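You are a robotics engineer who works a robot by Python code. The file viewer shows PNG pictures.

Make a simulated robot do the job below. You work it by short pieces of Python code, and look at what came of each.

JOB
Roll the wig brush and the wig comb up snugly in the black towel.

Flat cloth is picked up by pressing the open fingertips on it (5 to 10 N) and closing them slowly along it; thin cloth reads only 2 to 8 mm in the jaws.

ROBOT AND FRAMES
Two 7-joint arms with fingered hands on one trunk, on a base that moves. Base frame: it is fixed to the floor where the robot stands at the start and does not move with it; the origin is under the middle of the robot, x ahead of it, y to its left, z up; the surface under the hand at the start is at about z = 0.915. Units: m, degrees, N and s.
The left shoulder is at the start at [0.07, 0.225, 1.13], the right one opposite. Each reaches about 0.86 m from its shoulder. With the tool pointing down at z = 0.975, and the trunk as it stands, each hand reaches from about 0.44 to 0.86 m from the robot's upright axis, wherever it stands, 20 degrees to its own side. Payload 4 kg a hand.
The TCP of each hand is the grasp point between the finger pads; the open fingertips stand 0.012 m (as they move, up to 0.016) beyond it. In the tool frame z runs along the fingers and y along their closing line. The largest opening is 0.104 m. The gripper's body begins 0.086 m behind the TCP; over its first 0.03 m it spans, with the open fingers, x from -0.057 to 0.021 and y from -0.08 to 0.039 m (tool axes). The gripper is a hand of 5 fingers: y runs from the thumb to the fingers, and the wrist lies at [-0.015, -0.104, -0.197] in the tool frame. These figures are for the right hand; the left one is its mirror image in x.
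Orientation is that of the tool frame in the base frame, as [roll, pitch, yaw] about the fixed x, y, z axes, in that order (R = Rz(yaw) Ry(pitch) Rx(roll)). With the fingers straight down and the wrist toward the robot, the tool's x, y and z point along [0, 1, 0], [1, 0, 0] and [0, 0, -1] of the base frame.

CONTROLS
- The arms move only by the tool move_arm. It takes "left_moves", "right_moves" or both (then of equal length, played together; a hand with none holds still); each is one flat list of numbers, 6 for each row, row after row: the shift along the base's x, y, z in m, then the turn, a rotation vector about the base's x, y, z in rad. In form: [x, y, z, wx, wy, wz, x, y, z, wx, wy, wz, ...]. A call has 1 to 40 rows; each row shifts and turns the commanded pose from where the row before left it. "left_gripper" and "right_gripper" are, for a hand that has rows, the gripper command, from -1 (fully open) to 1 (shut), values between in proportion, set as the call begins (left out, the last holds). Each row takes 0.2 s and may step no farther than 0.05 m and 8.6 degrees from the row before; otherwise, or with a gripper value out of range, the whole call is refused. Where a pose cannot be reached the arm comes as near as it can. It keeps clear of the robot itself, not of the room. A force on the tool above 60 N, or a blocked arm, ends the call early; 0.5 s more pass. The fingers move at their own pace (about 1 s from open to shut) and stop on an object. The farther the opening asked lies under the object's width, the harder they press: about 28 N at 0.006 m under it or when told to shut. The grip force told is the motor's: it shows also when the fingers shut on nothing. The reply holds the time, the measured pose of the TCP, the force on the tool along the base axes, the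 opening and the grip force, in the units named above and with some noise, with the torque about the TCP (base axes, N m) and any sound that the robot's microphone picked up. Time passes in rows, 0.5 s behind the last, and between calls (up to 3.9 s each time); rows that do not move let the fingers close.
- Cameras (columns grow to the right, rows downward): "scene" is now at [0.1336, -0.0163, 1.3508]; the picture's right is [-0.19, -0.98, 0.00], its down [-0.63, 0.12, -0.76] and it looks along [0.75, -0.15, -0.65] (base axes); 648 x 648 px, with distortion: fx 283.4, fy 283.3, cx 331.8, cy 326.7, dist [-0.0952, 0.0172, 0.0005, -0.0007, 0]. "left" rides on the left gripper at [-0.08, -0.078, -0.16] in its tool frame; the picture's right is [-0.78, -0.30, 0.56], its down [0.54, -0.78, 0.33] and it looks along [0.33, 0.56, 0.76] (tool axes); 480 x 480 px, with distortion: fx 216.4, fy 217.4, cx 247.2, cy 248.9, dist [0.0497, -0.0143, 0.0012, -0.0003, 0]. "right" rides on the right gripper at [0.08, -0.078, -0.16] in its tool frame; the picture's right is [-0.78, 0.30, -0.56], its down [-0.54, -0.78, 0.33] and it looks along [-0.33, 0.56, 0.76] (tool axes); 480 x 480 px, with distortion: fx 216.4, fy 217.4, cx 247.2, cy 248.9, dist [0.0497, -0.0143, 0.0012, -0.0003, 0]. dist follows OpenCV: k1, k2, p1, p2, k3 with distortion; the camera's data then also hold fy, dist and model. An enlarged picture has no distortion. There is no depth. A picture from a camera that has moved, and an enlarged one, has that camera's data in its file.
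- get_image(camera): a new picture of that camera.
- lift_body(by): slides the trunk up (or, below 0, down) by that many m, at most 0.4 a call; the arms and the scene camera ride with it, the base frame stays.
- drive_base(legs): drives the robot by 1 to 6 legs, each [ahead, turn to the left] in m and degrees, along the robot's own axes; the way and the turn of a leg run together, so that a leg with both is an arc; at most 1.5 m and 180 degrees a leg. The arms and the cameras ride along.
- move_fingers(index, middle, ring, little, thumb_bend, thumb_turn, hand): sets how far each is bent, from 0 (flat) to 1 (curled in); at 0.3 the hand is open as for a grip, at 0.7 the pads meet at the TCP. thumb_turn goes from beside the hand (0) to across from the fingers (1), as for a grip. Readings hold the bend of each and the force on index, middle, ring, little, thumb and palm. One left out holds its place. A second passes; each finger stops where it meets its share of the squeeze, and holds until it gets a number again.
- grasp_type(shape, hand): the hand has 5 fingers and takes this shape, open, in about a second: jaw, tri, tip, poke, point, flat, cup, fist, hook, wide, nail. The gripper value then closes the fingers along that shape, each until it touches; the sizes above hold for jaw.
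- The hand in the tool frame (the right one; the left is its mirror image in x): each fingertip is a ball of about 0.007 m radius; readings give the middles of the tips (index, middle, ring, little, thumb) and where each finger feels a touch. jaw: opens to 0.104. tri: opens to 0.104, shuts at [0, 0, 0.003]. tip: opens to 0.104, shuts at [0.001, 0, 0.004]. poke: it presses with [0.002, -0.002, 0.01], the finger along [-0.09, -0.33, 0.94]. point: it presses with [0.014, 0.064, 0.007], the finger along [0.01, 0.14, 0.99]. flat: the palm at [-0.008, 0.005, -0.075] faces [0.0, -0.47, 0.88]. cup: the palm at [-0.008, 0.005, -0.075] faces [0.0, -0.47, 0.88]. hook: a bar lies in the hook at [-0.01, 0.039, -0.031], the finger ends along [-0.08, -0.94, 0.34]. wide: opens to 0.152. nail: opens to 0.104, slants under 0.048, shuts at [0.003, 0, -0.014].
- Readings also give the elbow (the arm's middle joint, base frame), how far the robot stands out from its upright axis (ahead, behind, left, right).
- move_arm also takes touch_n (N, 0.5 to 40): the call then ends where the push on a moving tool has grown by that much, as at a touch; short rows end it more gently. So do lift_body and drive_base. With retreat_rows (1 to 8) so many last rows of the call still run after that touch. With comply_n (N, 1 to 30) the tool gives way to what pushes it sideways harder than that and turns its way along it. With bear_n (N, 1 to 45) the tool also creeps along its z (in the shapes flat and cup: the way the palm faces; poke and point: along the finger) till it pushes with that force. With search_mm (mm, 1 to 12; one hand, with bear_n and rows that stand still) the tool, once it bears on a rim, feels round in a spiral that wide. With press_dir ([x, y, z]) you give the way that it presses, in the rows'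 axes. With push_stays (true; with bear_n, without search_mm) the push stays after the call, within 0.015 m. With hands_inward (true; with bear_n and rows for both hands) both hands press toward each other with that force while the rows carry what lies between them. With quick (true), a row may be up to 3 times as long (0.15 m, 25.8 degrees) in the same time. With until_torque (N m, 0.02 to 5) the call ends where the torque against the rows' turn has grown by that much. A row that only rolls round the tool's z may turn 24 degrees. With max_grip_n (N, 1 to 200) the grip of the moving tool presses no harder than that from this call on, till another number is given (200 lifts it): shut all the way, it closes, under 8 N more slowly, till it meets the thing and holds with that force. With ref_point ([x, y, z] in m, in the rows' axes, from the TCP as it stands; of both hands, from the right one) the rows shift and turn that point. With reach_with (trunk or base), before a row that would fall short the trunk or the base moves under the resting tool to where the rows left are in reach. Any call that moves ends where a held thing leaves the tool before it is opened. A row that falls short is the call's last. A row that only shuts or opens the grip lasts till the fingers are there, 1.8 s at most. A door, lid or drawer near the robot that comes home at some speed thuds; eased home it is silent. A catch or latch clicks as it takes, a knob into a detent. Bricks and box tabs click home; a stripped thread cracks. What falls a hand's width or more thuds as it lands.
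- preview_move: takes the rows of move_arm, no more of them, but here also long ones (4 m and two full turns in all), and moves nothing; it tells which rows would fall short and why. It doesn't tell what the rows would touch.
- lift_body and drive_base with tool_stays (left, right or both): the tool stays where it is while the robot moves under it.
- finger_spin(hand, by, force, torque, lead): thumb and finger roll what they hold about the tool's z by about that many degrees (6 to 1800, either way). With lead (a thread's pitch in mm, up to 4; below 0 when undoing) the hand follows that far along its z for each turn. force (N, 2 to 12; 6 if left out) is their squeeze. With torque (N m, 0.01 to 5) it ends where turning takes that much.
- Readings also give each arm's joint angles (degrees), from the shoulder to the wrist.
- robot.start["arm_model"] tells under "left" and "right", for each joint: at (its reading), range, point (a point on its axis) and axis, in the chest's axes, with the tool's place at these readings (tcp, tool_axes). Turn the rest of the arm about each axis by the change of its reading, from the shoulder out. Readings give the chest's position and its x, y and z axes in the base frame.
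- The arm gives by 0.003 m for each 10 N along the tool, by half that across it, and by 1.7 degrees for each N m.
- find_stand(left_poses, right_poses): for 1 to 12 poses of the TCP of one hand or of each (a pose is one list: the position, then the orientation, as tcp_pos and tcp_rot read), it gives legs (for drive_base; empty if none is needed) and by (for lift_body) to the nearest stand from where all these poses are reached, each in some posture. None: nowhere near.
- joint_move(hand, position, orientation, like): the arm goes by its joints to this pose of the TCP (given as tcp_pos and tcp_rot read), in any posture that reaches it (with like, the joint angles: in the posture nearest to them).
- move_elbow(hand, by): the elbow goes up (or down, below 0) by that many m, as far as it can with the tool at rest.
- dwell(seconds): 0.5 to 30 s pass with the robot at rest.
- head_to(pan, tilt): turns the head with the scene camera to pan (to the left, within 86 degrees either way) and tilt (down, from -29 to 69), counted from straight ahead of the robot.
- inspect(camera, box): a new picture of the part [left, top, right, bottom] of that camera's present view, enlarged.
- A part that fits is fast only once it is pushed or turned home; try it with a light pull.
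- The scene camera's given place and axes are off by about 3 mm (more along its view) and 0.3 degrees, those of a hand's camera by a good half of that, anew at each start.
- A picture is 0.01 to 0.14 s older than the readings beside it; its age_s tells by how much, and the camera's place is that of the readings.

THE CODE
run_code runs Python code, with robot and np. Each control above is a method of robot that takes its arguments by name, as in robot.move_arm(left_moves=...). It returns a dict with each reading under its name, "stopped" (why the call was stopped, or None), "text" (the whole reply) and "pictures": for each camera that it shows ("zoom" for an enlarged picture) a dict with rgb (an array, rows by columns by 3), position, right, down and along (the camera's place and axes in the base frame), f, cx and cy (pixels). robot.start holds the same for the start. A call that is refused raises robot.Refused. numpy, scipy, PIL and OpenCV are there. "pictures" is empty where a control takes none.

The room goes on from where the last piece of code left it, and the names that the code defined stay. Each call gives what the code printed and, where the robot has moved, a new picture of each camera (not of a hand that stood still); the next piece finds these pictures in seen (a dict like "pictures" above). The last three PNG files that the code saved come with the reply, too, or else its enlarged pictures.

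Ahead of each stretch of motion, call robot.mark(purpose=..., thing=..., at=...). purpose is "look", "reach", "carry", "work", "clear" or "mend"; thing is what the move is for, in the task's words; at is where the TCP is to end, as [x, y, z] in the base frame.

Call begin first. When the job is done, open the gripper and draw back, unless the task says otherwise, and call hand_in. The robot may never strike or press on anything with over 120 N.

Request:
begin()

```text
The code runs in /workdir/runs/start0.
time_s: 0.0
left_tcp_pos: [0.5448, 0.2771, 1.196]
left_tcp_rot: [-179.9, 0.1, 89.9]
left_force: [0.6, -1.0, -0.3]
left_wrist_torque: [0.0, -0.02, -0.03]
left_grip_width: 0.1037
left_grip_force: 0.0
left_shape: jaw
left_bend: [0.3, 0.3, 0.3, 0.3, 0.3, 0.97]
left_finger forces: [0.1, 0.0, 0.1, 0.1, 0.0, 0.1]
left_fingertips: [[-0.0059, 0.0583, 0.0031], [0.0116, 0.0591, 0.0045], [0.0283, 0.0599, -0.0002], [0.0427, 0.0571, -0.0191], [0.0003, -0.0596, 0.0018]]
left_joint angles: [90.6, 42.9, -38.1, 95.8, 64.3, -115.2, 35.0]
left_elbow: [0.32, 0.4408, 1.1485]
right_tcp_pos: [0.5222, -0.2566, 1.2176]
right_tcp_rot: [-179.9, 0.0, 89.9]
right_force: [0.8, 0.2, 0.1]
right_wrist_torque: [-0.02, 0.02, 0.02]
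right_grip_width: 0.1037
right_grip_force: 0.0
right_shape: jaw
right_bend: [0.3, 0.3, 0.3, 0.3, 0.3, 0.97]
right_finger forces: [0.0, 0.1, 0.0, 0.0, 0.0, 0.0]
right_fingertips: [[0.0064, 0.0588, 0.0028], [-0.0109, 0.0594, 0.0037], [-0.0283, 0.0583, 0.0003], [-0.0428, 0.0569, -0.0192], [0.0006, -0.059, 0.0022]]
right_joint angles: [99.9, 45.3, -48.2, 97.8, -107.0, 113.1, -138.0]
right_elbow: [0.3094, -0.4506, 1.185]
trunk travel left (down, up): [-0.625, 0.315]
robot x, y, heading: [0.0001, -0.004, -0.0]
stands out: [0.62, 0.27, 0.522, 0.53]
chest position: [0.001, -0.0001, 1.1303]
chest axes: [[1.0, 0.0, -0.0002], [0.0, 1.0, 0.0], [0.0002, 0.0, 1.0]]
head pan, tilt: [-11.1, 40.3]
at 0 s; pictures: scene, right, left
```

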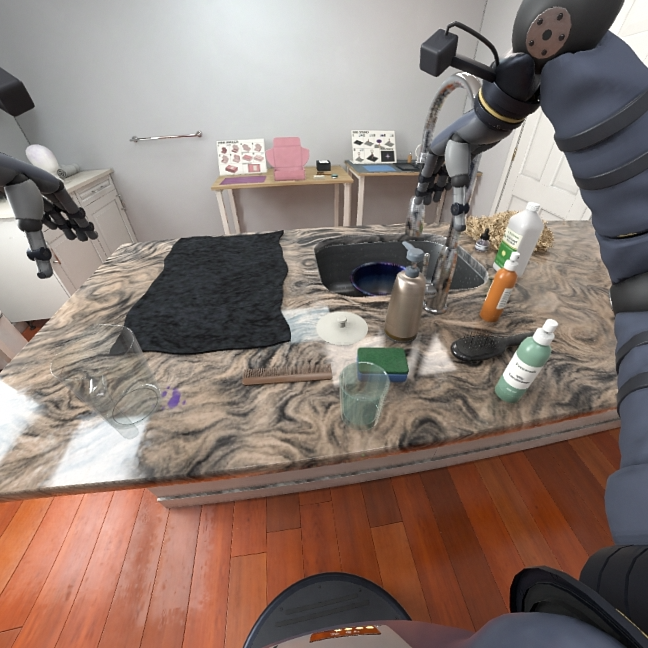

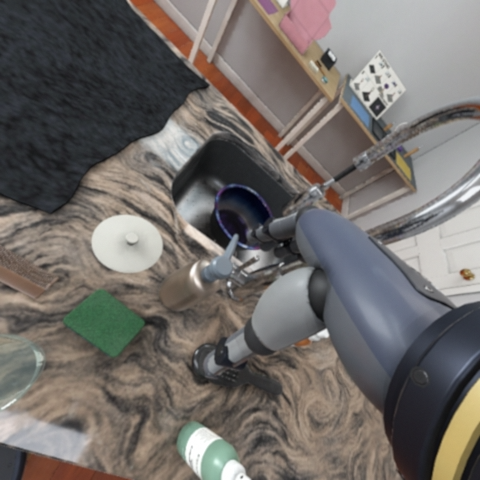

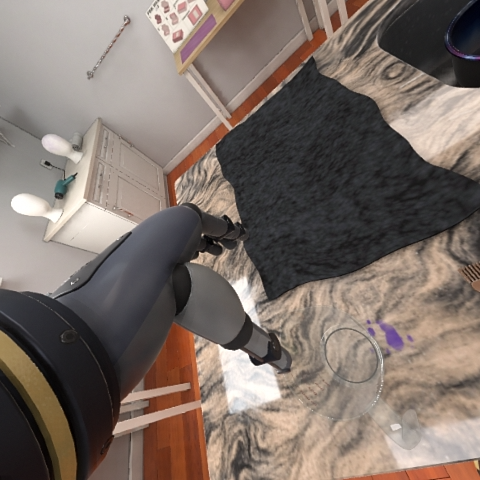

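```python
import json
print(robot.start.keys())
for k,v in robot.start['pictures'].items():
    print(k,{a:(b if a!='rgb' else b.shape) for a,b in v.items()})
print(robot.start.get('arm_model'))
from PIL import Image
for i,box in enumerate([[100,200,330,430],[220,290,420,450],[400,250,600,450]]):
    r=robot.inspect(camera='scene',box=box)
    z=r['pictures']['zoom']
    print({a:(b if a!='rgb' else b.shape) for a,b in z.items()})
    globals()['z%d'%i]=z
```

```text
dict_keys(['stopped', 'text', 'time_s', 'left_tcp_pos', 'left_tcp_rot', 'left_force', 'left_wrist_torque', 'left_grip_width', 'left_grip_force', 'left_shape', 'left_bend', 'left_finger forces', 'left_fingertips', 'left_joint angles', 'left_elbow', 'right_tcp_pos', 'right_tcp_rot', 'right_force', 'right_wrist_torque', 'right_grip_width', 'right_grip_force', 'right_shape', 'right_bend', 'right_finger forces', 'right_fingertips', 'right_joint angles', 'right_elbow', 'trunk travel left (down, up)', 'robot x, y, heading', 'stands out', 'chest position', 'chest axes', 'head pan, tilt', 'pictures', 'arm_model'])
scene {'position': array([ 0.1336, -0.0163,  1.3508]), 'right': array([-0.192 , -0.9814,  0.    ]), 'down': array([-0.6345,  0.1241, -0.7629]), 'along': array([ 0.7487, -0.1465, -0.6466]), 'f': 283.4, 'cx': 331.8, 'cy': 326.7, 'fy': 283.3, 'dist': array([-0.0952,  0.0172,  0.0005, -0.0007,  0.    ]), 'model': 'radial', 'age_s': 0.038, 'rgb': (648, 648, 3)}
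right {'position': array([ 0.445 , -0.1749,  1.3771]), 'right': array([ 0.2951, -0.7766,  0.5567]), 'down': array([-0.7772, -0.534 , -0.3328]), 'along': array([ 0.5557, -0.3345, -0.7612]), 'f': 216.4, 'cx': 247.2, 'cy': 248.9, 'fy': 217.4, 'dist': array([ 0.0497, -0.0143,  0.0012, -0.0003,  0.    ]), 'model': 'radial', 'age_s': 0.034, 'rgb': (480, 480, 3)}
left {'position': array([0.4659, 0.1978, 1.3557]), 'right': array([-0.2966, -0.7771, -0.5551]), 'down': array([-0.7778,  0.5338, -0.3317]), 'along': array([ 0.5541,  0.3334, -0.7627]), 'f': 216.4, 'cx': 247.2, 'cy': 248.9, 'fy': 217.4, 'dist': array([ 0.0497, -0.0143,  0.0012, -0.0003,  0.    ]), 'model': 'radial', 'age_s': 0.045, 'rgb': (480, 480, 3)}
{'left': {'at': [90.65, 42.87, -38.14, 95.76, 64.3, -115.17, 35.05], 'range': [[-66.0, 170.0], [-23.0, 147.0], [-147.0, 147.0], [2.0, 144.0], [-164.0, 164.0], [-115.0, 115.0], [-172.0, 172.0]], 'point': [[0.0698, 0.155, 0.0001], [0.0698, 0.225, 0.0001], [0.1423, 0.2923, 0.0009], [0.3198, 0.4405, 0.0187], [0.3685, 0.4016, 0.0985], [0.4392, 0.2923, 0.2643], [0.4723, 0.2922, 0.2203]], 'axis': [[0.0, -1.0, 0.0], [-0.0115, 0.0, 0.9999], [-0.7328, -0.6804, -0.0084], [0.5422, -0.5764, -0.6114], [-0.3354, 0.5187, -0.7865], [-0.459, -0.819, -0.3443], [-0.6019, 0.0017, 0.7985]], 'slides': [False, False, False, False, False, False, False], 'tcp': [0.5437, 0.2769, 0.067], 'tool_axes': [[0.0006, 1.0, -0.0016], [1.0, -0.0006, 0.0002], [0.0002, -0.0016, -1.0]]}, 'right': {'at': [99.93, 45.33, -48.16, 97.78, -107.02, 113.14, -138.01], 'range': [[-66.0, 170.0], [-23.0, 147.0], [-147.0, 147.0], [2.0, 144.0], [-164.0, 164.0], [-115.0, 115.0], [-172.0, 172.0]], 'point': [[0.0698, -0.155, 0.0001], [0.0698, -0.225, 0.0001], [0.1383, -0.2954, 0.0121], [0.3064, -0.4492, 0.0551], [0.3519, -0.4008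, 0.1315], [0.4171, -0.2711, 0.2843], [0.4502, -0.2711, 0.2404]], 'axis': [[0.0, -1.0, 0.0], [0.1726, 0.0, -0.985], [0.6925, -0.7111, 0.1213], [-0.5958, -0.469, 0.652], [0.3092, 0.6153, 0.7251], [-0.5344, 0.7431, -0.4027], [0.6019, 0.0001, -0.7986]], 'slides': [False, False, False, False, False, False, False], 'tcp': [0.5216, -0.2561, 0.0871], 'tool_axes': [[-0.0002, 1.0, -0.0001], [1.0, 0.0002, 0.0001], [0.0001, -0.0001, -1.0]]}}
{'position': array([ 0.1336, -0.0163,  1.3508]), 'right': array([-0.192 , -0.9814,  0.    ]), 'down': array([-0.6345,  0.1241, -0.7629]), 'along': array([ 0.7487, -0.1465, -0.6466]), 'f': 735.9, 'cx': 652.6, 'cy': 358.4, 'age_s': 0.038, 'rgb': (648, 648, 3)}
{'position': array([ 0.1336, -0.0163,  1.3508]), 'right': array([-0.192 , -0.9814,  0.    ]), 'down': array([-0.6345,  0.1241, -0.7629]), 'along': array([ 0.7487, -0.1465, -0.6466]), 'f': 890.8, 'cx': 362.6, 'cy': 182.4, 'age_s': 0.038, 'rgb': (648, 648, 3)}
{'position': array([ 0.1336, -0.0163,  1.3508]), 'right': array([-0.192 , -0.9814,  0.    ]), 'down': array([-0.6345,  0.1241, -0.7629]), 'along': array([ 0.7487, -0.1465, -0.6466]), 'f': 802.9, 'cx': -194.7, 'cy': 250.3, 'age_s': 0.038, 'rgb': (648, 648, 3)}
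at 0 s; pictures: 002_zoom.png, 003_zoom.png, 004_zoom.png
```

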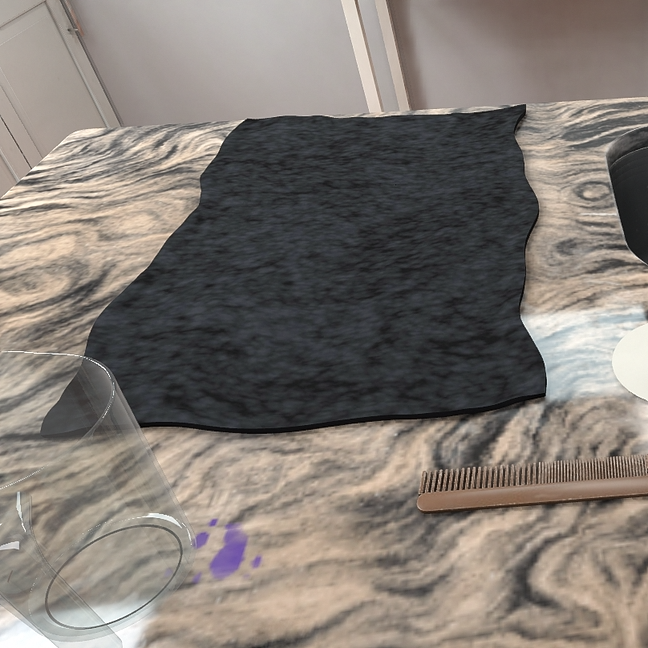

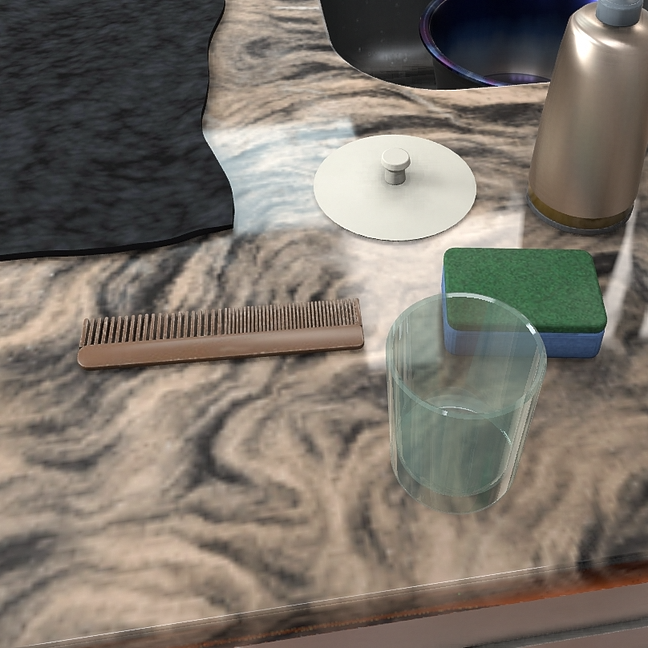

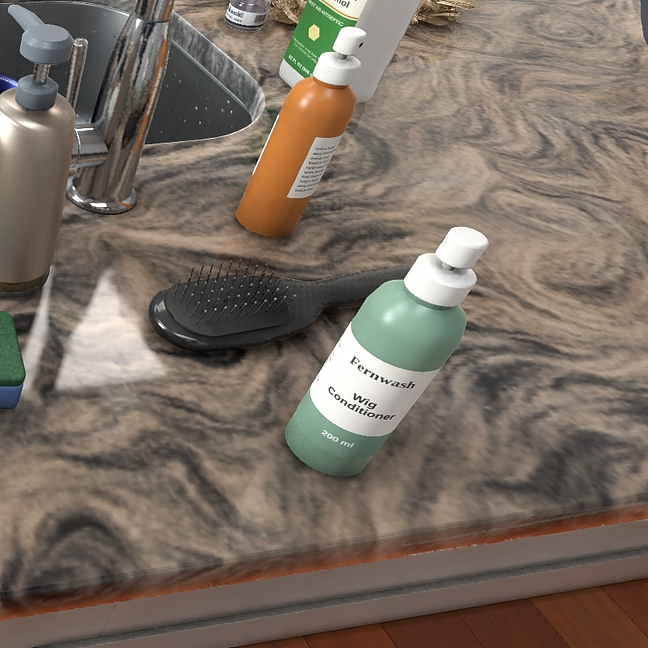

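```python
import cv2
from scipy.spatial.transform import Rotation as Rot
def K_of(c): return np.array([[c['f'],0,c['cx']],[0,c.get('fy',c['f']),c['cy']],[0,0,1.]])
def R_of(c): return np.array([c['right'],c['down'],c['along']],float)
def proj(c,P):
    P=np.atleast_2d(np.array(P,float))
    Q=(P-np.array(c['position']))@R_of(c).T
    z=np.maximum(Q[:,2],1e-4)
    x=Q[:,0]/z;y=Q[:,1]/z
    d=c.get('dist')
    if d is not None:
        k1,k2,p1,p2,k3=d
        r2=x*x+y*y
        r2c=np.minimum(r2,6)
        f=1+k1*r2c+k2*r2c**2+k3*r2c**3
        x,y=x*f+2*p1*x*y+p2*(r2+2*x*x), y*f+p1*(r2+2*y*y)+2*p2*x*y
    u=np.stack([c['f']*x+c['cx'],c.get('fy',c['f'])*y+c['cy']],1)
    u[Q[:,2]<0.01]=-1e4
    return u
def ray(c,uv):
    d=c.get('dist')
    p=cv2.undistortPointsIter(np.array([[uv]],float),K_of(c),np.array(d,float) if d is not None else np.zeros(5),None,None,(3,100,1e-9))[0,0]
    v=R_of(c).T@np.array([p[0],p[1],1.]);return v/np.linalg.norm(v)
def onz(c,uv,z=0.915):
    v=ray(c,uv);o=np.array(c['position']);return o+v*(z-o[2])/v[2]
def tri(obs):
    A=np.zeros((3,3));b=np.zeros(3)
    for c,uv in obs:
        v=ray(c,uv);M=np.eye(3)-np.outer(v,v);A+=M;b+=M@np.array(c['position'])
    p=np.linalg.solve(A,b)
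    return p,[float(np.linalg.norm((np.eye(3)-np.outer(ray(c,uv),ray(c,uv)))@(p-c['position']))) for c,uv in obs]
def topdown(c,x0,x1,y0,y1,z=0.915,res=0.001,grid=0.05,name=None,gamma=1.0):
    xs=np.arange(x1,x0,-res);ys=np.arange(y1,y0,-res)
    X,Y=np.meshgrid(xs,ys,indexing='ij')
    u=proj(c,np.stack([X.ravel(),Y.ravel(),np.full(X.size,z)],1)).astype(np.float32)
    im=cv2.remap(np.ascontiguousarray(c['rgb']),u[:,0].reshape(X.shape),u[:,1].reshape(X.shape),cv2.INTER_CUBIC)
    if gamma!=1: im=(255*(im/255.)**gamma).astype(np.uint8)
    if grid:
        ov=im.copy()
        for x in np.arange(np.ceil(x0/grid)*grid,x1,grid):
            r=int(round((x1-x)/res));cv2.line(ov,(0,r),(im.shape[1],r),(0,255,255),1)
        for y in np.arange(np.ceil(y0/grid)*grid,y1,grid):
            q=int(round((y1-y)/res));cv2.line(ov,(q,0),(q,im.shape[0]),(0,255,255),1)
        im=cv2.addWeighted(im,0.7,ov,0.3,0)
        for x in np.arange(np.ceil(x0/grid)*grid,x1,grid):
            r=int(round((x1-x)/res));cv2.putText(im,'%.2f'%x,(2,r-2),0,0.4,(255,255,0),1)
        for y in np.arange(np.ceil(y0/grid)*grid,y1,grid):
            q=int(round((y1-y)/res));cv2.putText(im,'%.2f'%y,(q+1,12),0,0.4,(255,255,0),1)
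    if name: Image.fromarray(im).save(name)
    return im
S=robot.start['pictures']
topdown(S['scene'],0.3,1.2,-0.6,0.6,name='td_scene.png');
topdown(S['right'],0.3,1.2,-0.6,0.6,name='td_right.png');
topdown(S['left'],0.3,1.2,-0.6,0.6,name='td_left.png');
```

```text
at 0 s; pictures: td_scene.png, td_right.png, td_left.png
```

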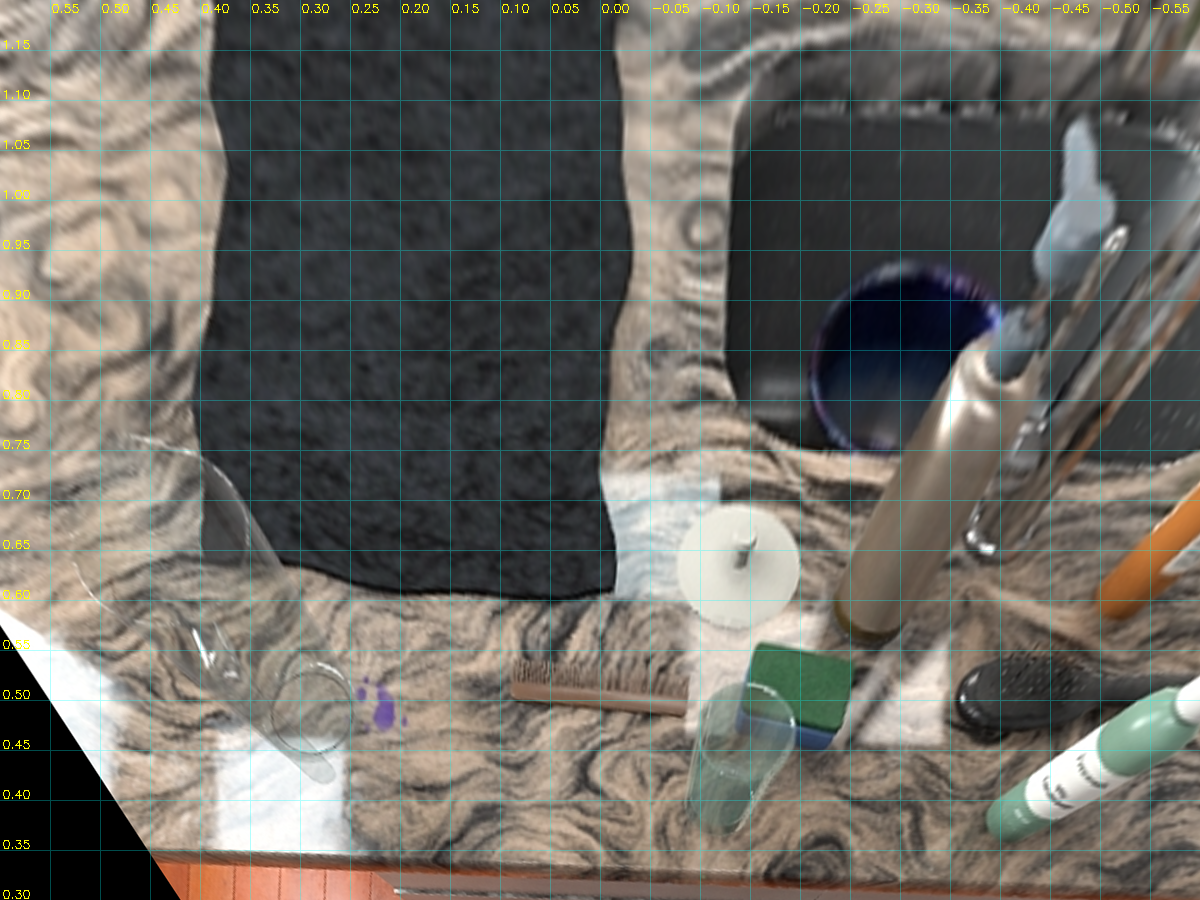

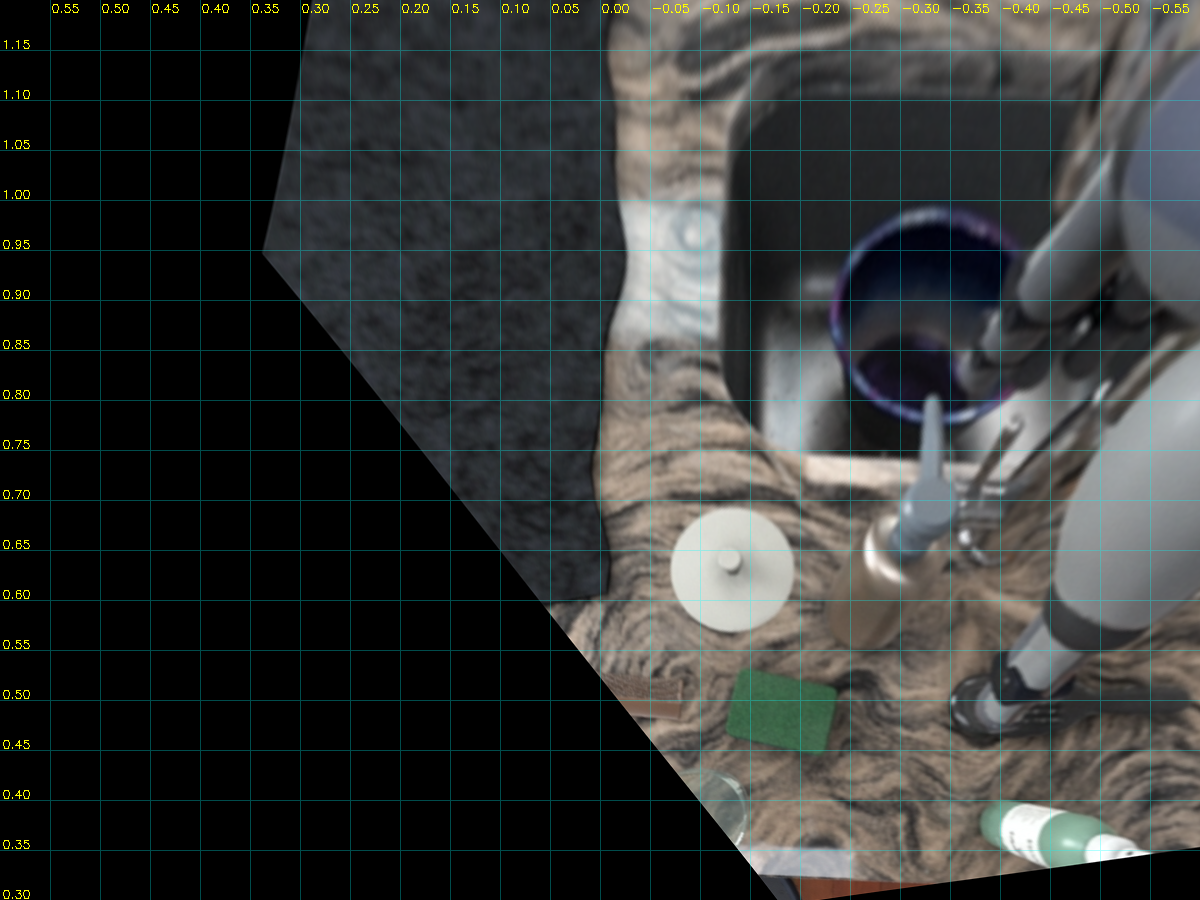

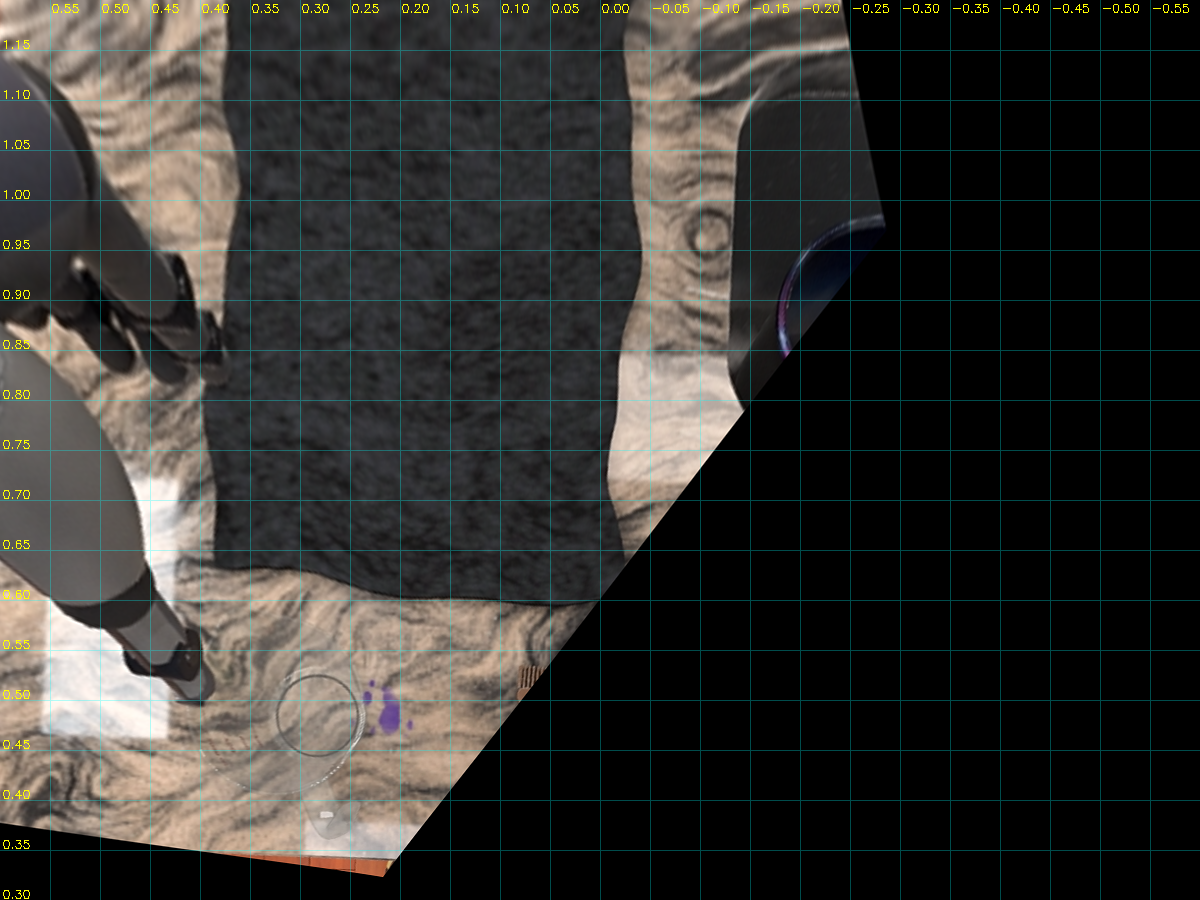

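```python
topdown(S['scene'],0.2,1.6,-0.9,0.9,name='td_scene.png',res=0.0015,grid=0.1);
topdown(S['scene'],-0.2,3.0,-1.5,2.0,z=0,name='td_floor.png',res=0.004,grid=0.2);
r=robot.inspect(camera='scene',box=[30,300,200,470]);zj=r['pictures']['zoom'];Image.fromarray(zj['rgb']).save('jug.png')
```

```text
at 0 s; pictures: td_scene.png, td_floor.png, jug.png
```

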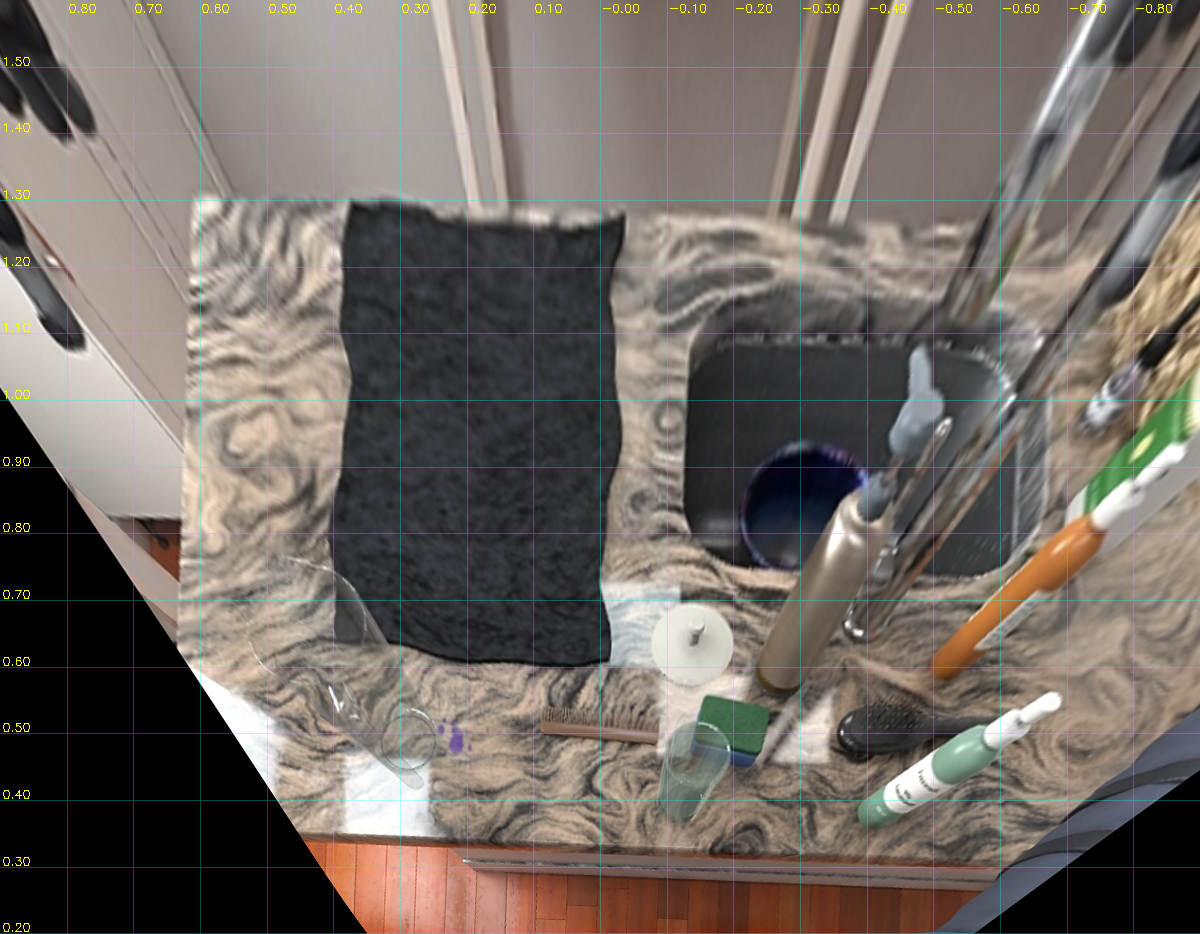

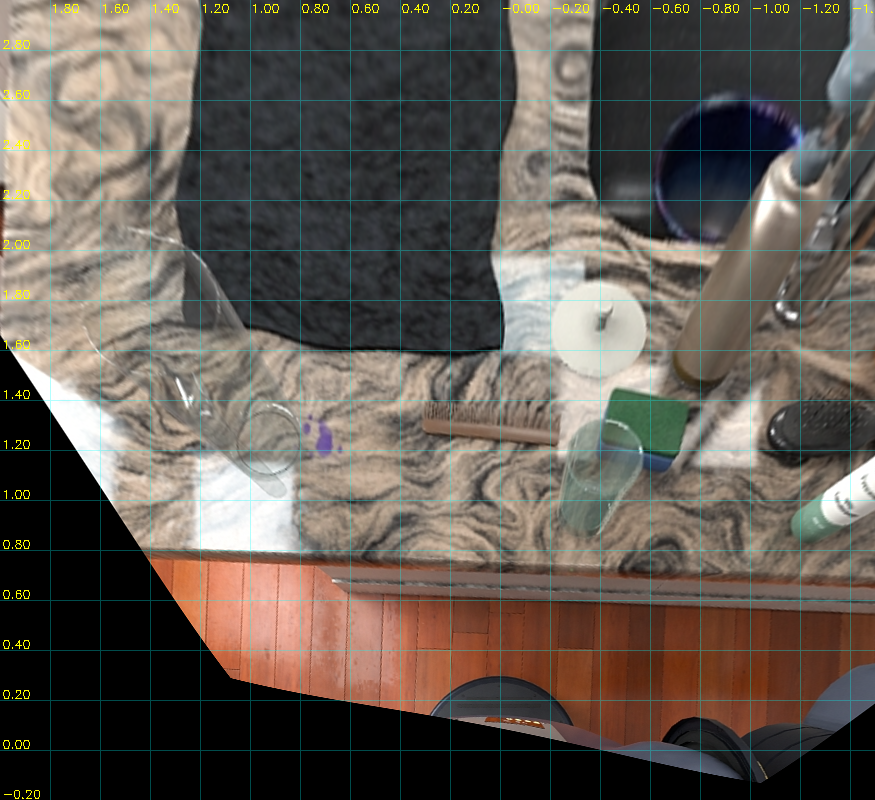

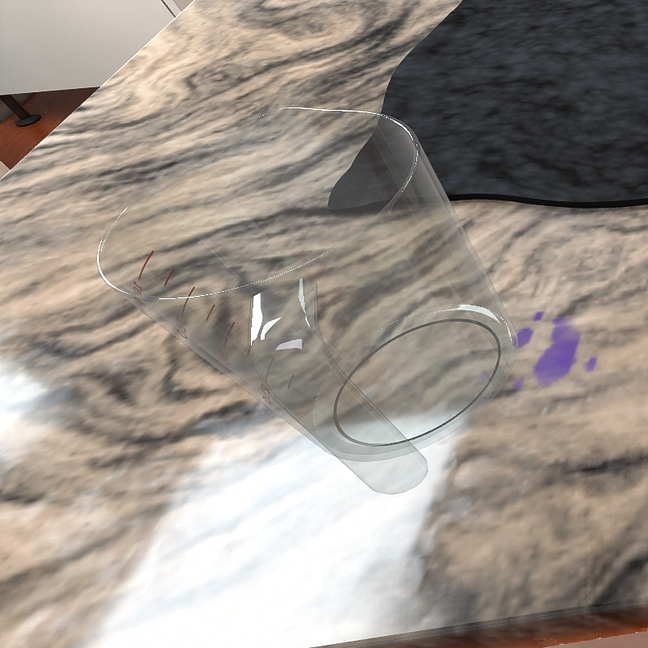

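```python
import time
print(tri([(S['scene'],(211,187)),(S['left'],(178,72))]))
robot.mark(purpose='look',thing='the room beside the black towel',at=[0.5448,0.2771,1.196])
t=time.time()
r=robot.head_to(pan=58,tilt=35)
print(time.time()-t)
c1=robot.get_image(camera='scene')['pictures']['scene']
topdown(c1,-0.8,3.0,-0.6,3.0,z=0,name='td_floor.png',res=0.004,grid=0.2);
```

```text
(array([2.47820659, 0.43921625, 0.83580492]), [0.0006850146599868951, 0.0006850146599869333])
1.9925293922424316
at 2 s; pictures: scene, td_floor.png
```

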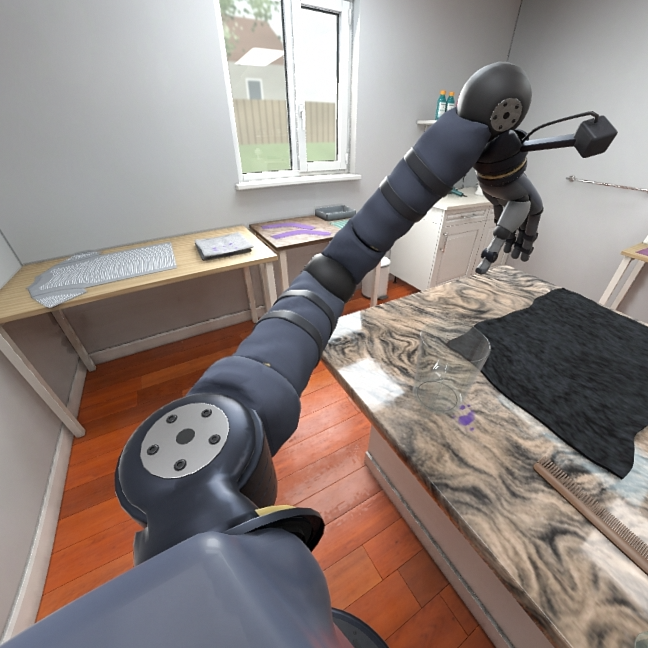

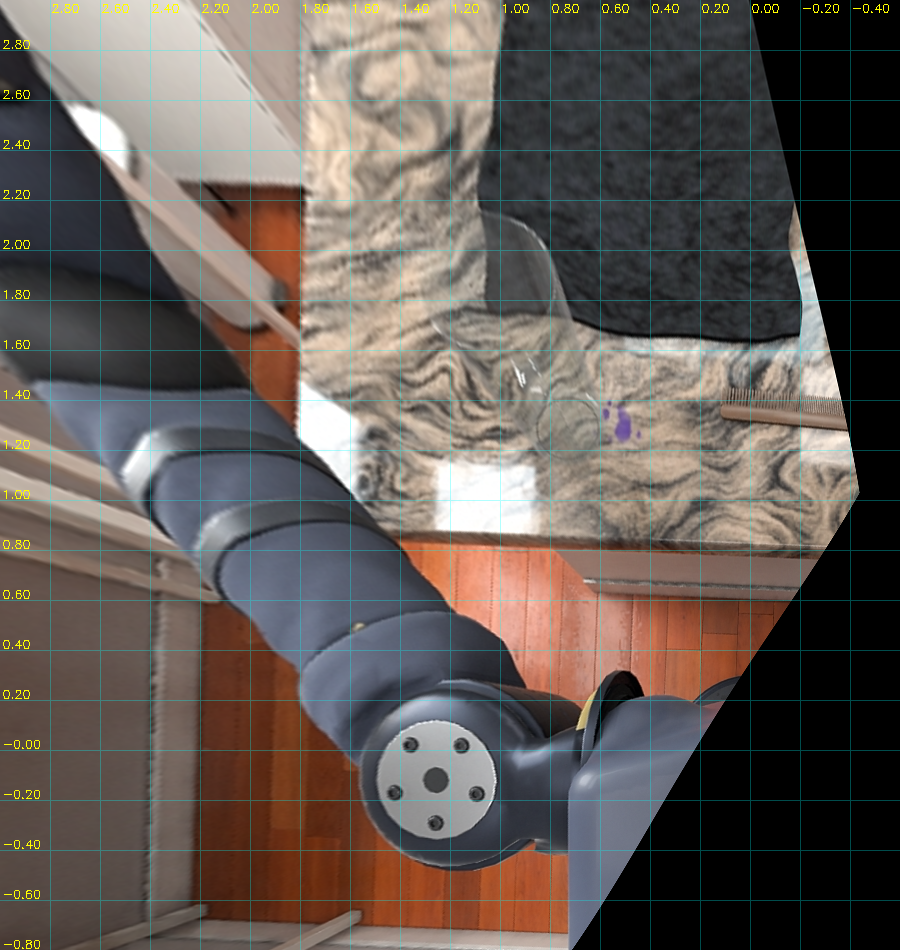

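```python
from scipy.optimize import least_squares
AM=robot.start['arm_model']
def fk(side,q):
    m=AM[side];R=np.eye(3);t=np.zeros(3);pts=[]
    for i in range(7):
        a=np.array(m['axis'][i]);a=a/np.linalg.norm(a);p=np.array(m['point'][i])
        pts.append(R@p+t)
        Ri=Rot.from_rotvec(a*np.radians(q[i]-m['at'][i])).as_matrix()
        t=R@(p-Ri@p)+t;R=R@Ri
    return R@np.array(m['tcp'])+t, R@np.array(m['tool_axes']).T, pts
R0=np.array([[0,1,0],[1,0,0],[0,0,-1.]]).T
def Rx(a): return Rot.from_euler('x',a,degrees=True).as_matrix()
def Ry(a): return Rot.from_euler('y',a,degrees=True).as_matrix()
def Rz(a): return Rot.from_euler('z',a,degrees=True).as_matrix()
def ori(side,lean=0,tilt=0,yaw=0,head=0):
    # lean>0: fingers point forward ; tilt>0: wrist outward ; yaw about vertical (left positive)
    s=1 if side=='right' else -1
    return Rz(head)@Ry(-lean)@Rz(yaw)@Rx(s*tilt)@R0
def ik(side,p,R,q0=None):
    m=AM[side];lo,hi=np.array(m['range']).T
    q0=np.clip(np.array(m['at'] if q0 is None else q0,float),lo+1.1,hi-1.1)
    def f(q):
        P,Q,_=fk(side,q)
        return np.r_[(P-p)*100,Rot.from_matrix(Q@R.T).as_rotvec()*20,(q-q0)*1e-4]
    s=least_squares(f,q0,bounds=(lo+1,hi-1))
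    return s.x,np.linalg.norm(s.fun[:3])/100,np.degrees(np.linalg.norm(s.fun[3:6])/20)
print(ori('right',0,15)@np.array([-0.015,-0.104,-0.197]), ori('right',30,0)@np.array([-0.015,-0.104,-0.197]))
for chest in (1.25,1.35,1.43):
  for d in (0.42,0.48,0.54,0.60):
    q=None;ok=[]
    for lean in list(range(0,-100,-10)):
        q,e1,e2=ik('right',np.array([d,-0.07,0.97-chest]),ori('right',lean,12),q)
        if e1<0.002 and e2<1: ok.append(lean)
    q=None
    for lean in list(range(10,60,10)):
        q,e1,e2=ik('right',np.array([d,-0.07,0.95-chest]),ori('right',lean,12),q)
        if e1<0.002 and e2<1: ok.append(lean)
    print(chest,d,sorted(ok))
```

```text
[-0.104      -0.06547624  0.1864051 ] [-0.18856664 -0.015       0.118607  ]
1.25 0.42 [-90, -80, -70, -60, -50, -40, -30, -20, -10, 0, 10]
1.25 0.48 [-90, -80, -70, -60, -50, -40, -30, -20, -10, 0, 10]
1.25 0.54 [-70, -60, -50, -40, -30, -20, -10, 0, 10]
1.25 0.6 [-50, -40, -30, -20, -10, 0, 10]
1.35 0.42 [-90, -80, -70, -60, -50, -40, -30, -20, -10, 0]
1.35 0.48 [-80, -70, -60, -50, -40, -30, -20, -10, 0]
1.35 0.54 [-60, -50, -40, -30, -20, -10, 0]
1.35 0.6 [-50, -40, -30, -20, -10, 0, 10]
1.43 0.42 [-80, -70, -60, -50, -40, -30, -20, -10]
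1.43 0.48 [-70, -60, -50, -40, -30, -20, -10]
1.43 0.54 [-50, -40, -30, -20, -10, 0]
1.43 0.6 [-40, -30, -20, -10, 0]
at 2 s; pictures: none, as the robot has not moved
```

```python
r=robot.inspect(camera='right',box=[170,320,330,480]);zb=r['pictures']['zoom']
r=robot.inspect(camera='left',box=[290,300,450,460]);zjl=r['pictures']['zoom']
r=robot.inspect(camera='scene',box=[518,450,648,580]);zc=r['pictures']['zoom']
```

```text
at 2 s; pictures: 009_zoom.png, 010_zoom.png, 011_zoom.png
```

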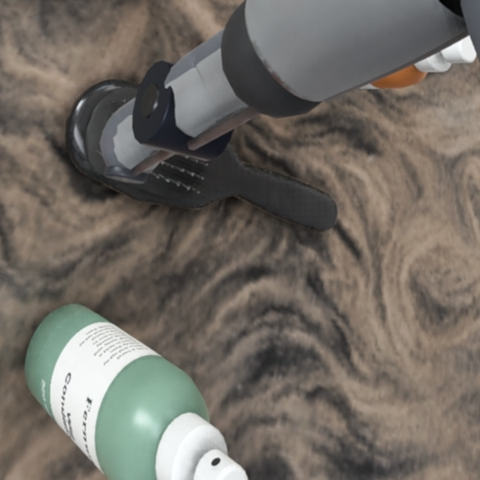

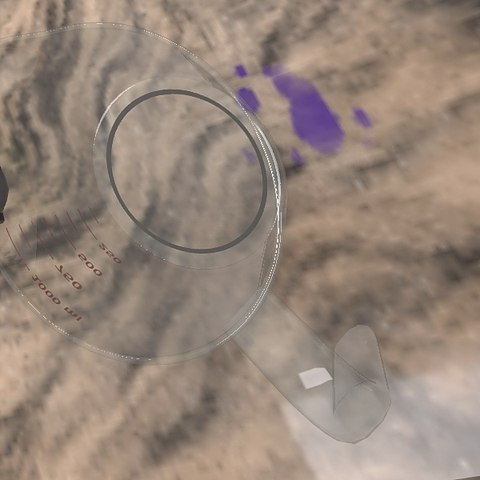

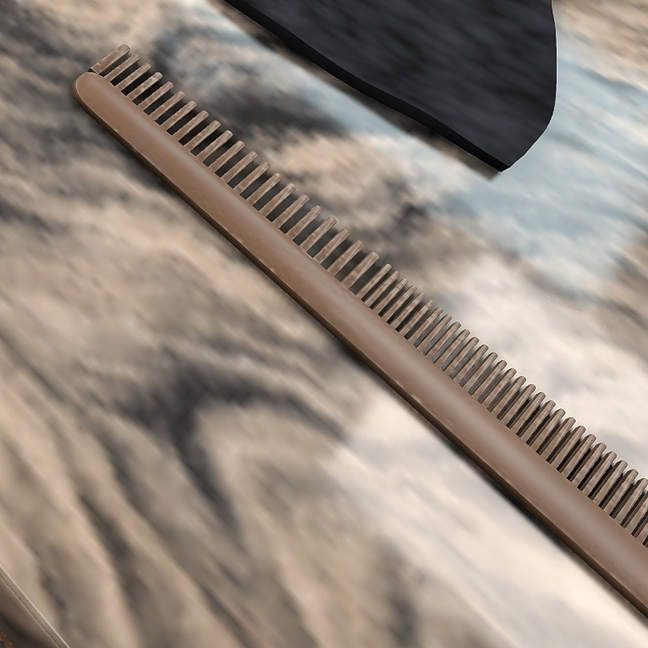

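```python
np.set_printoptions(precision=3,suppress=True,linewidth=160)
for side,y in (('right',-0.07),('left',0.07)):
  for chest,d in ((1.25,0.5),(1.13,0.55)):
    q=None
    print(side,chest,d)
    for lean in range(-70,60,10):
        q,e1,e2=ik(side,np.array([d,y,0.96-chest]),ori(side,lean,12),q)
        el=fk(side,q)[2][3]+[0,0,chest]
        print(lean,q.round(0),round(e1,3),round(e2,1),el)
print('green top',tri([(z2,(466,238)),(S['right'],(244,478))]))
print('green base',onz(zb,(62,345)),onz(z2,(326,440)))
print('brush tip',tri([(z2,(150,312)),(zb,(70,110))]))
print('handle end',onz(zb,(335,215),0.928),'neck',onz(zb,(232,178),0.928))
for uv in [(80,352),(84,366),(362,347),(357,299),(84,320)]: print('comb',onz(z1,uv,0.919))
for uv in [(76,85),(123,46),(648,480),(648,615),(503,172),(503,165)]: print('comb2',onz(zc,uv,0.919))
```

```text
right 1.25 0.5
-70 [  65.   12.  -59.   51.  -97.  113. -132.] 0.0 0.0 [ 0.37  -0.275  1.121]
-60 [  63.   17.  -58.   65. -101.  108. -127.] 0.0 0.0 [ 0.36  -0.305  1.114]
-50 [  61.   21.  -58.   77. -105.  103. -123.] 0.0 0.0 [ 0.35  -0.329  1.108]
-40 [  59.   25.  -58.   88. -111.   99. -120.] 0.0 0.0 [ 0.338 -0.35   1.103]
-30 [  57.   29.  -58.   98. -118.   94. -116.] 0.0 0.0 [ 0.326 -0.368  1.098]
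-20 [  55.   32.  -59.  106. -127.   90. -113.] 0.0 0.0 [ 0.314 -0.383  1.093]
-10 [  53.   34.  -61.  114. -137.   86. -110.] 0.0 0.0 [ 0.3   -0.397  1.086]
0 [  49.   37.  -63.  120. -150.   83. -106.] 0.0 0.0 [ 0.285 -0.407  1.078]
10 [  48.   39.  -68.  125. -163.   79. -101.] 0.0 0.0 [ 0.275 -0.419  1.078]
20 [ 113.   14. -146.  127. -163.   68.  -29.] 0.005 3.5 [ 0.373 -0.293  1.362]
30 [ 110.    7. -146.  127. -163.   83.  -25.] 0.012 7.7 [ 0.384 -0.255  1.347]
40 [ 105.    2. -146.  126. -163.   96.  -22.] 0.019 11.2 [ 0.392 -0.223  1.322]
50 [ 101.   -3. -146.  123. -163.  108.  -21.] 0.027 14.8 [ 0.396 -0.199  1.295]
right 1.13 0.55
-70 [  90.    4.  -91.   28.  -66.  114. -142.] 0.0 0.0 [ 0.4   -0.231  1.127]
-60 [  91.   14.  -90.   48.  -68.  104. -134.] 0.0 0.0 [ 0.395 -0.284  1.138]
-50 [  93.   20.  -89.   62.  -73.   95. -128.] 0.0 0.0 [ 0.386 -0.32   1.146]
-40 [  94.   25.  -89.   75.  -79.   88. -123.] 0.0 0.0 [ 0.376 -0.348  1.152]
-30 [  95.   30.  -89.   86.  -87.   81. -117.] 0.0 0.0 [ 0.365 -0.371  1.157]
-20 [  96.   33.  -90.   96.  -96.   76. -111.] 0.0 0.0 [ 0.355 -0.39   1.158]
-10 [  96.   37.  -91.  105. -107.   72. -104.] 0.0 0.0 [ 0.345 -0.406  1.157]
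0 [  95.   39.  -92.  112. -121.   70.  -96.] 0.0 0.0 [ 0.338 -0.417  1.151]
10 [  92.   41.  -93.  119. -135.   71.  -89.] 0.0 0.0 [ 0.333 -0.425  1.14 ]
20 [  89.   42.  -95.  125. -151.   72.  -83.] 0.0 0.0 [ 0.329 -0.43   1.125]
30 [ 122.   26. -137.  128. -163.   66.  -43.] 0.001 0.9 [ 0.335 -0.357  1.277]
40 [ 127.   10. -146.  129. -163.   77.  -26.] 0.008 5.6 [ 0.341 -0.271  1.313]
50 [ 123.    4. -146.  128. -163.   92.  -23.] 0.016 9.2 [ 0.357 -0.235  1.294]
left 1.25 0.5
-70 [  64.   11.  -58.   51.   81. -114.   48.] 0.0 0.0 [0.369 0.273 1.119]
-60 [  62.   16.  -57.   65.   78. -109.   53.] 0.0 0.0 [0.359 0.303 1.111]
-50 [  60.   21.  -57.   77.   73. -104.   56.] 0.0 0.0 [0.349 0.327 1.104]
-40 [  58.   25.  -57.   88.   68. -100.   60.] 0.0 0.0 [0.337 0.347 1.099]
-30 [ 56.  28. -57.  98.  61. -95.  63.] 0.0 0.0 [0.325 0.365 1.094]
-20 [ 54.  31. -58. 106.  52. -91.  66.] 0.0 0.0 [0.312 0.381 1.088]
-10 [ 52.  34. -60. 114.  42. -87.  70.] 0.0 0.0 [0.298 0.394 1.081]
0 [ 48.  36. -62. 120.  30. -83.  73.] 0.0 0.0 [0.283 0.405 1.073]
10 [ 45.  38. -64. 125.  16. -80.  76.] 0.0 0.0 [0.267 0.413 1.063]
20 [ 40.  39. -67. 127.   1. -76.  79.] 0.0 0.0 [0.249 0.419 1.051]
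30 [ 36.  40. -70. 128. -16. -72.  84.] 0.0 0.0 [0.23  0.423 1.039]
40 [ 31.  40. -73. 126. -33. -68.  89.] 0.0 0.0 [0.213 0.424 1.028]
50 [ 28.  40. -75. 122. -51. -66.  97.] 0.0 0.0 [0.2   0.423 1.02 ]
left 1.13 0.55
-70 [  90.    4.  -91.   28.  114. -114.   38.] 0.0 0.0 [0.4   0.231 1.127]
-60 [  91.   14.  -90.   48.  112. -104.   46.] 0.0 0.0 [0.395 0.284 1.138]
-50 [ 93.  20. -89.  62. 107. -95.  52.] 0.0 0.0 [0.386 0.32  1.146]
-40 [ 94.  25. -89.  75. 101. -88.  57.] 0.0 0.0 [0.376 0.348 1.152]
-30 [ 95.  30. -89.  86.  93. -81.  63.] 0.0 0.0 [0.365 0.371 1.157]
-20 [ 96.  33. -90.  96.  84. -76.  69.] 0.0 0.0 [0.355 0.39  1.158]
-10 [ 96.  37. -91. 105.  73. -72.  76.] 0.0 0.0 [0.345 0.406 1.157]
0 [ 95.  39. -92. 113.  59. -70.  84.] 0.0 0.0 [0.338 0.417 1.151]
10 [ 92.  41. -93. 119.  45. -71.  91.] 0.0 0.0 [0.333 0.425 1.14 ]
20 [ 89.  42. -95. 125.  29. -72.  97.] 0.0 0.0 [0.329 0.43  1.125]
30 [ 85.  42. -97. 128.  12. -75. 102.] 0.0 0.0 [0.326 0.432 1.107]
40 [  81.   42. -100.  130.   -5.  -78.  105.] 0.0 0.0 [0.324 0.432 1.087]
50 [  77.   41. -104.  129.  -21.  -81.  108.] 0.0 0.0 [0.323 0.429 1.068]
green top (array([ 0.381, -0.405,  1.088]), [0.003946985416713021, 0.003946985416712866])
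green base [ 0.38  -0.401  0.915] [ 0.384 -0.414  0.915]
brush tip (array([ 0.492, -0.339,  0.942]), [0.0007149513660784345, 0.0007149513660784308])
handle end [ 0.5   -0.579  0.928] neck [ 0.495 -0.478  0.928]
comb [0.509 0.086 0.919]
comb [0.498 0.084 0.919]
comb [ 0.48  -0.084  0.919]
comb [ 0.519 -0.088  0.919]
comb [0.535 0.085 0.919]
comb2 [0.501 0.087 0.919]
comb2 [0.534 0.085 0.919]
comb2 [ 0.522 -0.068  0.919]
comb2 [ 0.479 -0.077  0.919]
comb2 [ 0.602 -0.014  0.919]
comb2 [ 0.605 -0.013  0.919]
at 2 s; pictures: none, as the robot has not moved
```

```python
from scipy.interpolate import CubicSpline, PchipInterpolator
from scipy.spatial.transform import Slerp
last=r if 'left_tcp_pos' in r else robot.start
def upd(r):
    global last
    if 'left_tcp_pos' in r: last=r
    return r
def pose(h,r=None):
    r=r or last
    return np.array(r[h+'_tcp_pos'],float),Rot.from_euler('xyz',r[h+'_tcp_rot'],degrees=True).as_matrix()
def dense(p0,Q0,wps,smooth=True):
    P=np.array([p0]+[np.array(w[0],float) for w in wps]);Q=Rot.from_matrix([Q0]+[w[1] for w in wps])
    d=[max(np.linalg.norm(P[i+1]-P[i]),(Q[i+1]*Q[i].inv()).magnitude()*0.3,1e-4) for i in range(len(P)-1)]
    s=np.r_[0,np.cumsum(d)];L=s[-1];s=s/L
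    if smooth and len(P)>2: fp=PchipInterpolator(s,P,axis=0)
    else: fp=lambda u:np.stack([np.interp(u,s,P[:,k]) for k in range(3)],-1)
    return fp,Slerp(s,Q),L
def rows_from(P,Q):
    out=[]
    for i in range(len(P)-1): out.append(np.r_[P[i+1]-P[i],(Q[i+1]*Q[i].inv()).as_rotvec()])
    return np.array(out)
def ease(n,e):
    if not e or n<3: return np.linspace(0,1,n+1)
    w=np.ones(n);w[0]=0.55;w[-1]=0.45
    if n>6: w[1]=0.85;w[-2]=0.75
    u=np.r_[0,np.cumsum(w)];return np.clip(u/u[-1],0,1)
def plan(left=None,right=None,step=0.04,e=True,smooth=True,n=None,start=None):
    F={}
    for h,w in (('left',left),('right',right)):
        if w is not None: F[h]=dense(*((start or {}).get(h) or pose(h)),w,smooth)
    if n is None: n=max(1,int(np.ceil(max(f[2] for f in F.values())/step))+(1 if e else 0))
    while True:
        u=ease(n,e);rows={h:rows_from(f[0](u),f[1](u)) for h,f in F.items()}
        if all(np.linalg.norm(x[:,:3],axis=1).max()<0.049 and np.linalg.norm(x[:,3:],axis=1).max()<0.148 for x in rows.values()): break
        n+=1
    return rows
def show(r,keys=('tcp_pos','tcp_rot','force','grip_width','grip_force','finger forces','joint angles','elbow'),hands=('left','right')):
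    print('t',r.get('time_s'),'stopped:',r.get('stopped'))
    for h in hands: print(h,{k:r.get(h+'_'+k) for k in keys})
    for l in r['text'].split('\n'):
        if not l.startswith(('left_','right_','time_s','trunk','robot x','stands','chest','head')): print('  >',l)
def go(left=None,right=None,step=0.04,e=True,smooth=True,n=None,hold=0,preview=False,quiet=False,start=None,**kw):
    rows=plan(left,right,step,e,smooth,n,start)
    a={h+'_moves':[float(v) for v in np.vstack([x,np.zeros((hold,6))]).ravel()] for h,x in rows.items()}
    if preview:
        r=robot.preview_move(**a);print(len(next(iter(rows.values()))),'rows',r['text']);return r
    r=upd(robot.move_arm(**a,**kw))
    if not quiet: show(r,hands=tuple(rows))
    return r
def gv(w,mx=0.104): return float(np.clip(1-2*w/mx,-1,1))
def still(n=1): return [0.]*6*n
last=robot.start
QL=ori('left',0,0,-5.7);QR=ori('right',0,12,0)
go(left=[((0.512,0.08,1.12),ori('left',0,0,-4)),((0.508,0.005,1.0),QL),((0.508,0.005,0.925),QL)],right=[((0.505,-0.42,1.19),ori('right',0,8,0)),((0.498,-0.51,1.10),QR),((0.498,-0.51,0.933),QR)],preview=True)
for h,p,Q in (('left',(0.508,0.005,0.925),QL),('right',(0.498,-0.51,0.933),QR)):
    q,e1,e2=ik(h,np.array(p)-[0,0,1.13],Q);print(h,q.round(0),e1,e2,[x+[0,0,1.13] for x in fk(h,q)[2][3:6]])
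```

```text
13 rows right hand would fall short: row 9, 10, 12, 13 (row 9: joint 7 at its end (1 is at the shoulder); short by 0.01 m and 0.0 degrees; another posture of the arm reaches the last pose; with reach_with the robot looks for a place from which the rows are in reach)
left fingertips at the last pose, as now bent (base frame): [[0.564, -0.007, 0.923], [0.567, 0.01, 0.922], [0.569, 0.027, 0.926], [0.568, 0.042, 0.945], [0.448, 0.011, 0.924]]
right fingertips at the last pose, as now bent (base frame): [[0.556, -0.503, 0.931], [0.557, -0.519, 0.926], [0.557, -0.537, 0.926], [0.555, -0.555, 0.942], [0.439, -0.509, 0.93]]
left [  64.   18.  -64.  113.   35. -103.   67.] 1.2060264166694372e-08 5.948555647411486e-06 [array([0.361, 0.312, 0.999]), array([0.388, 0.221, 1.035]), array([0.406, 0.03 , 1.122])]
right [ 148.   93. -146.   96.  -87.   54. -171.] 0.004617251777152113 3.029677070666683 [array([ 0.08 , -0.555,  1.116]), array([ 0.181, -0.568,  1.118]), array([ 0.391, -0.552,  1.125])]
at 2 s; pictures: scene
```

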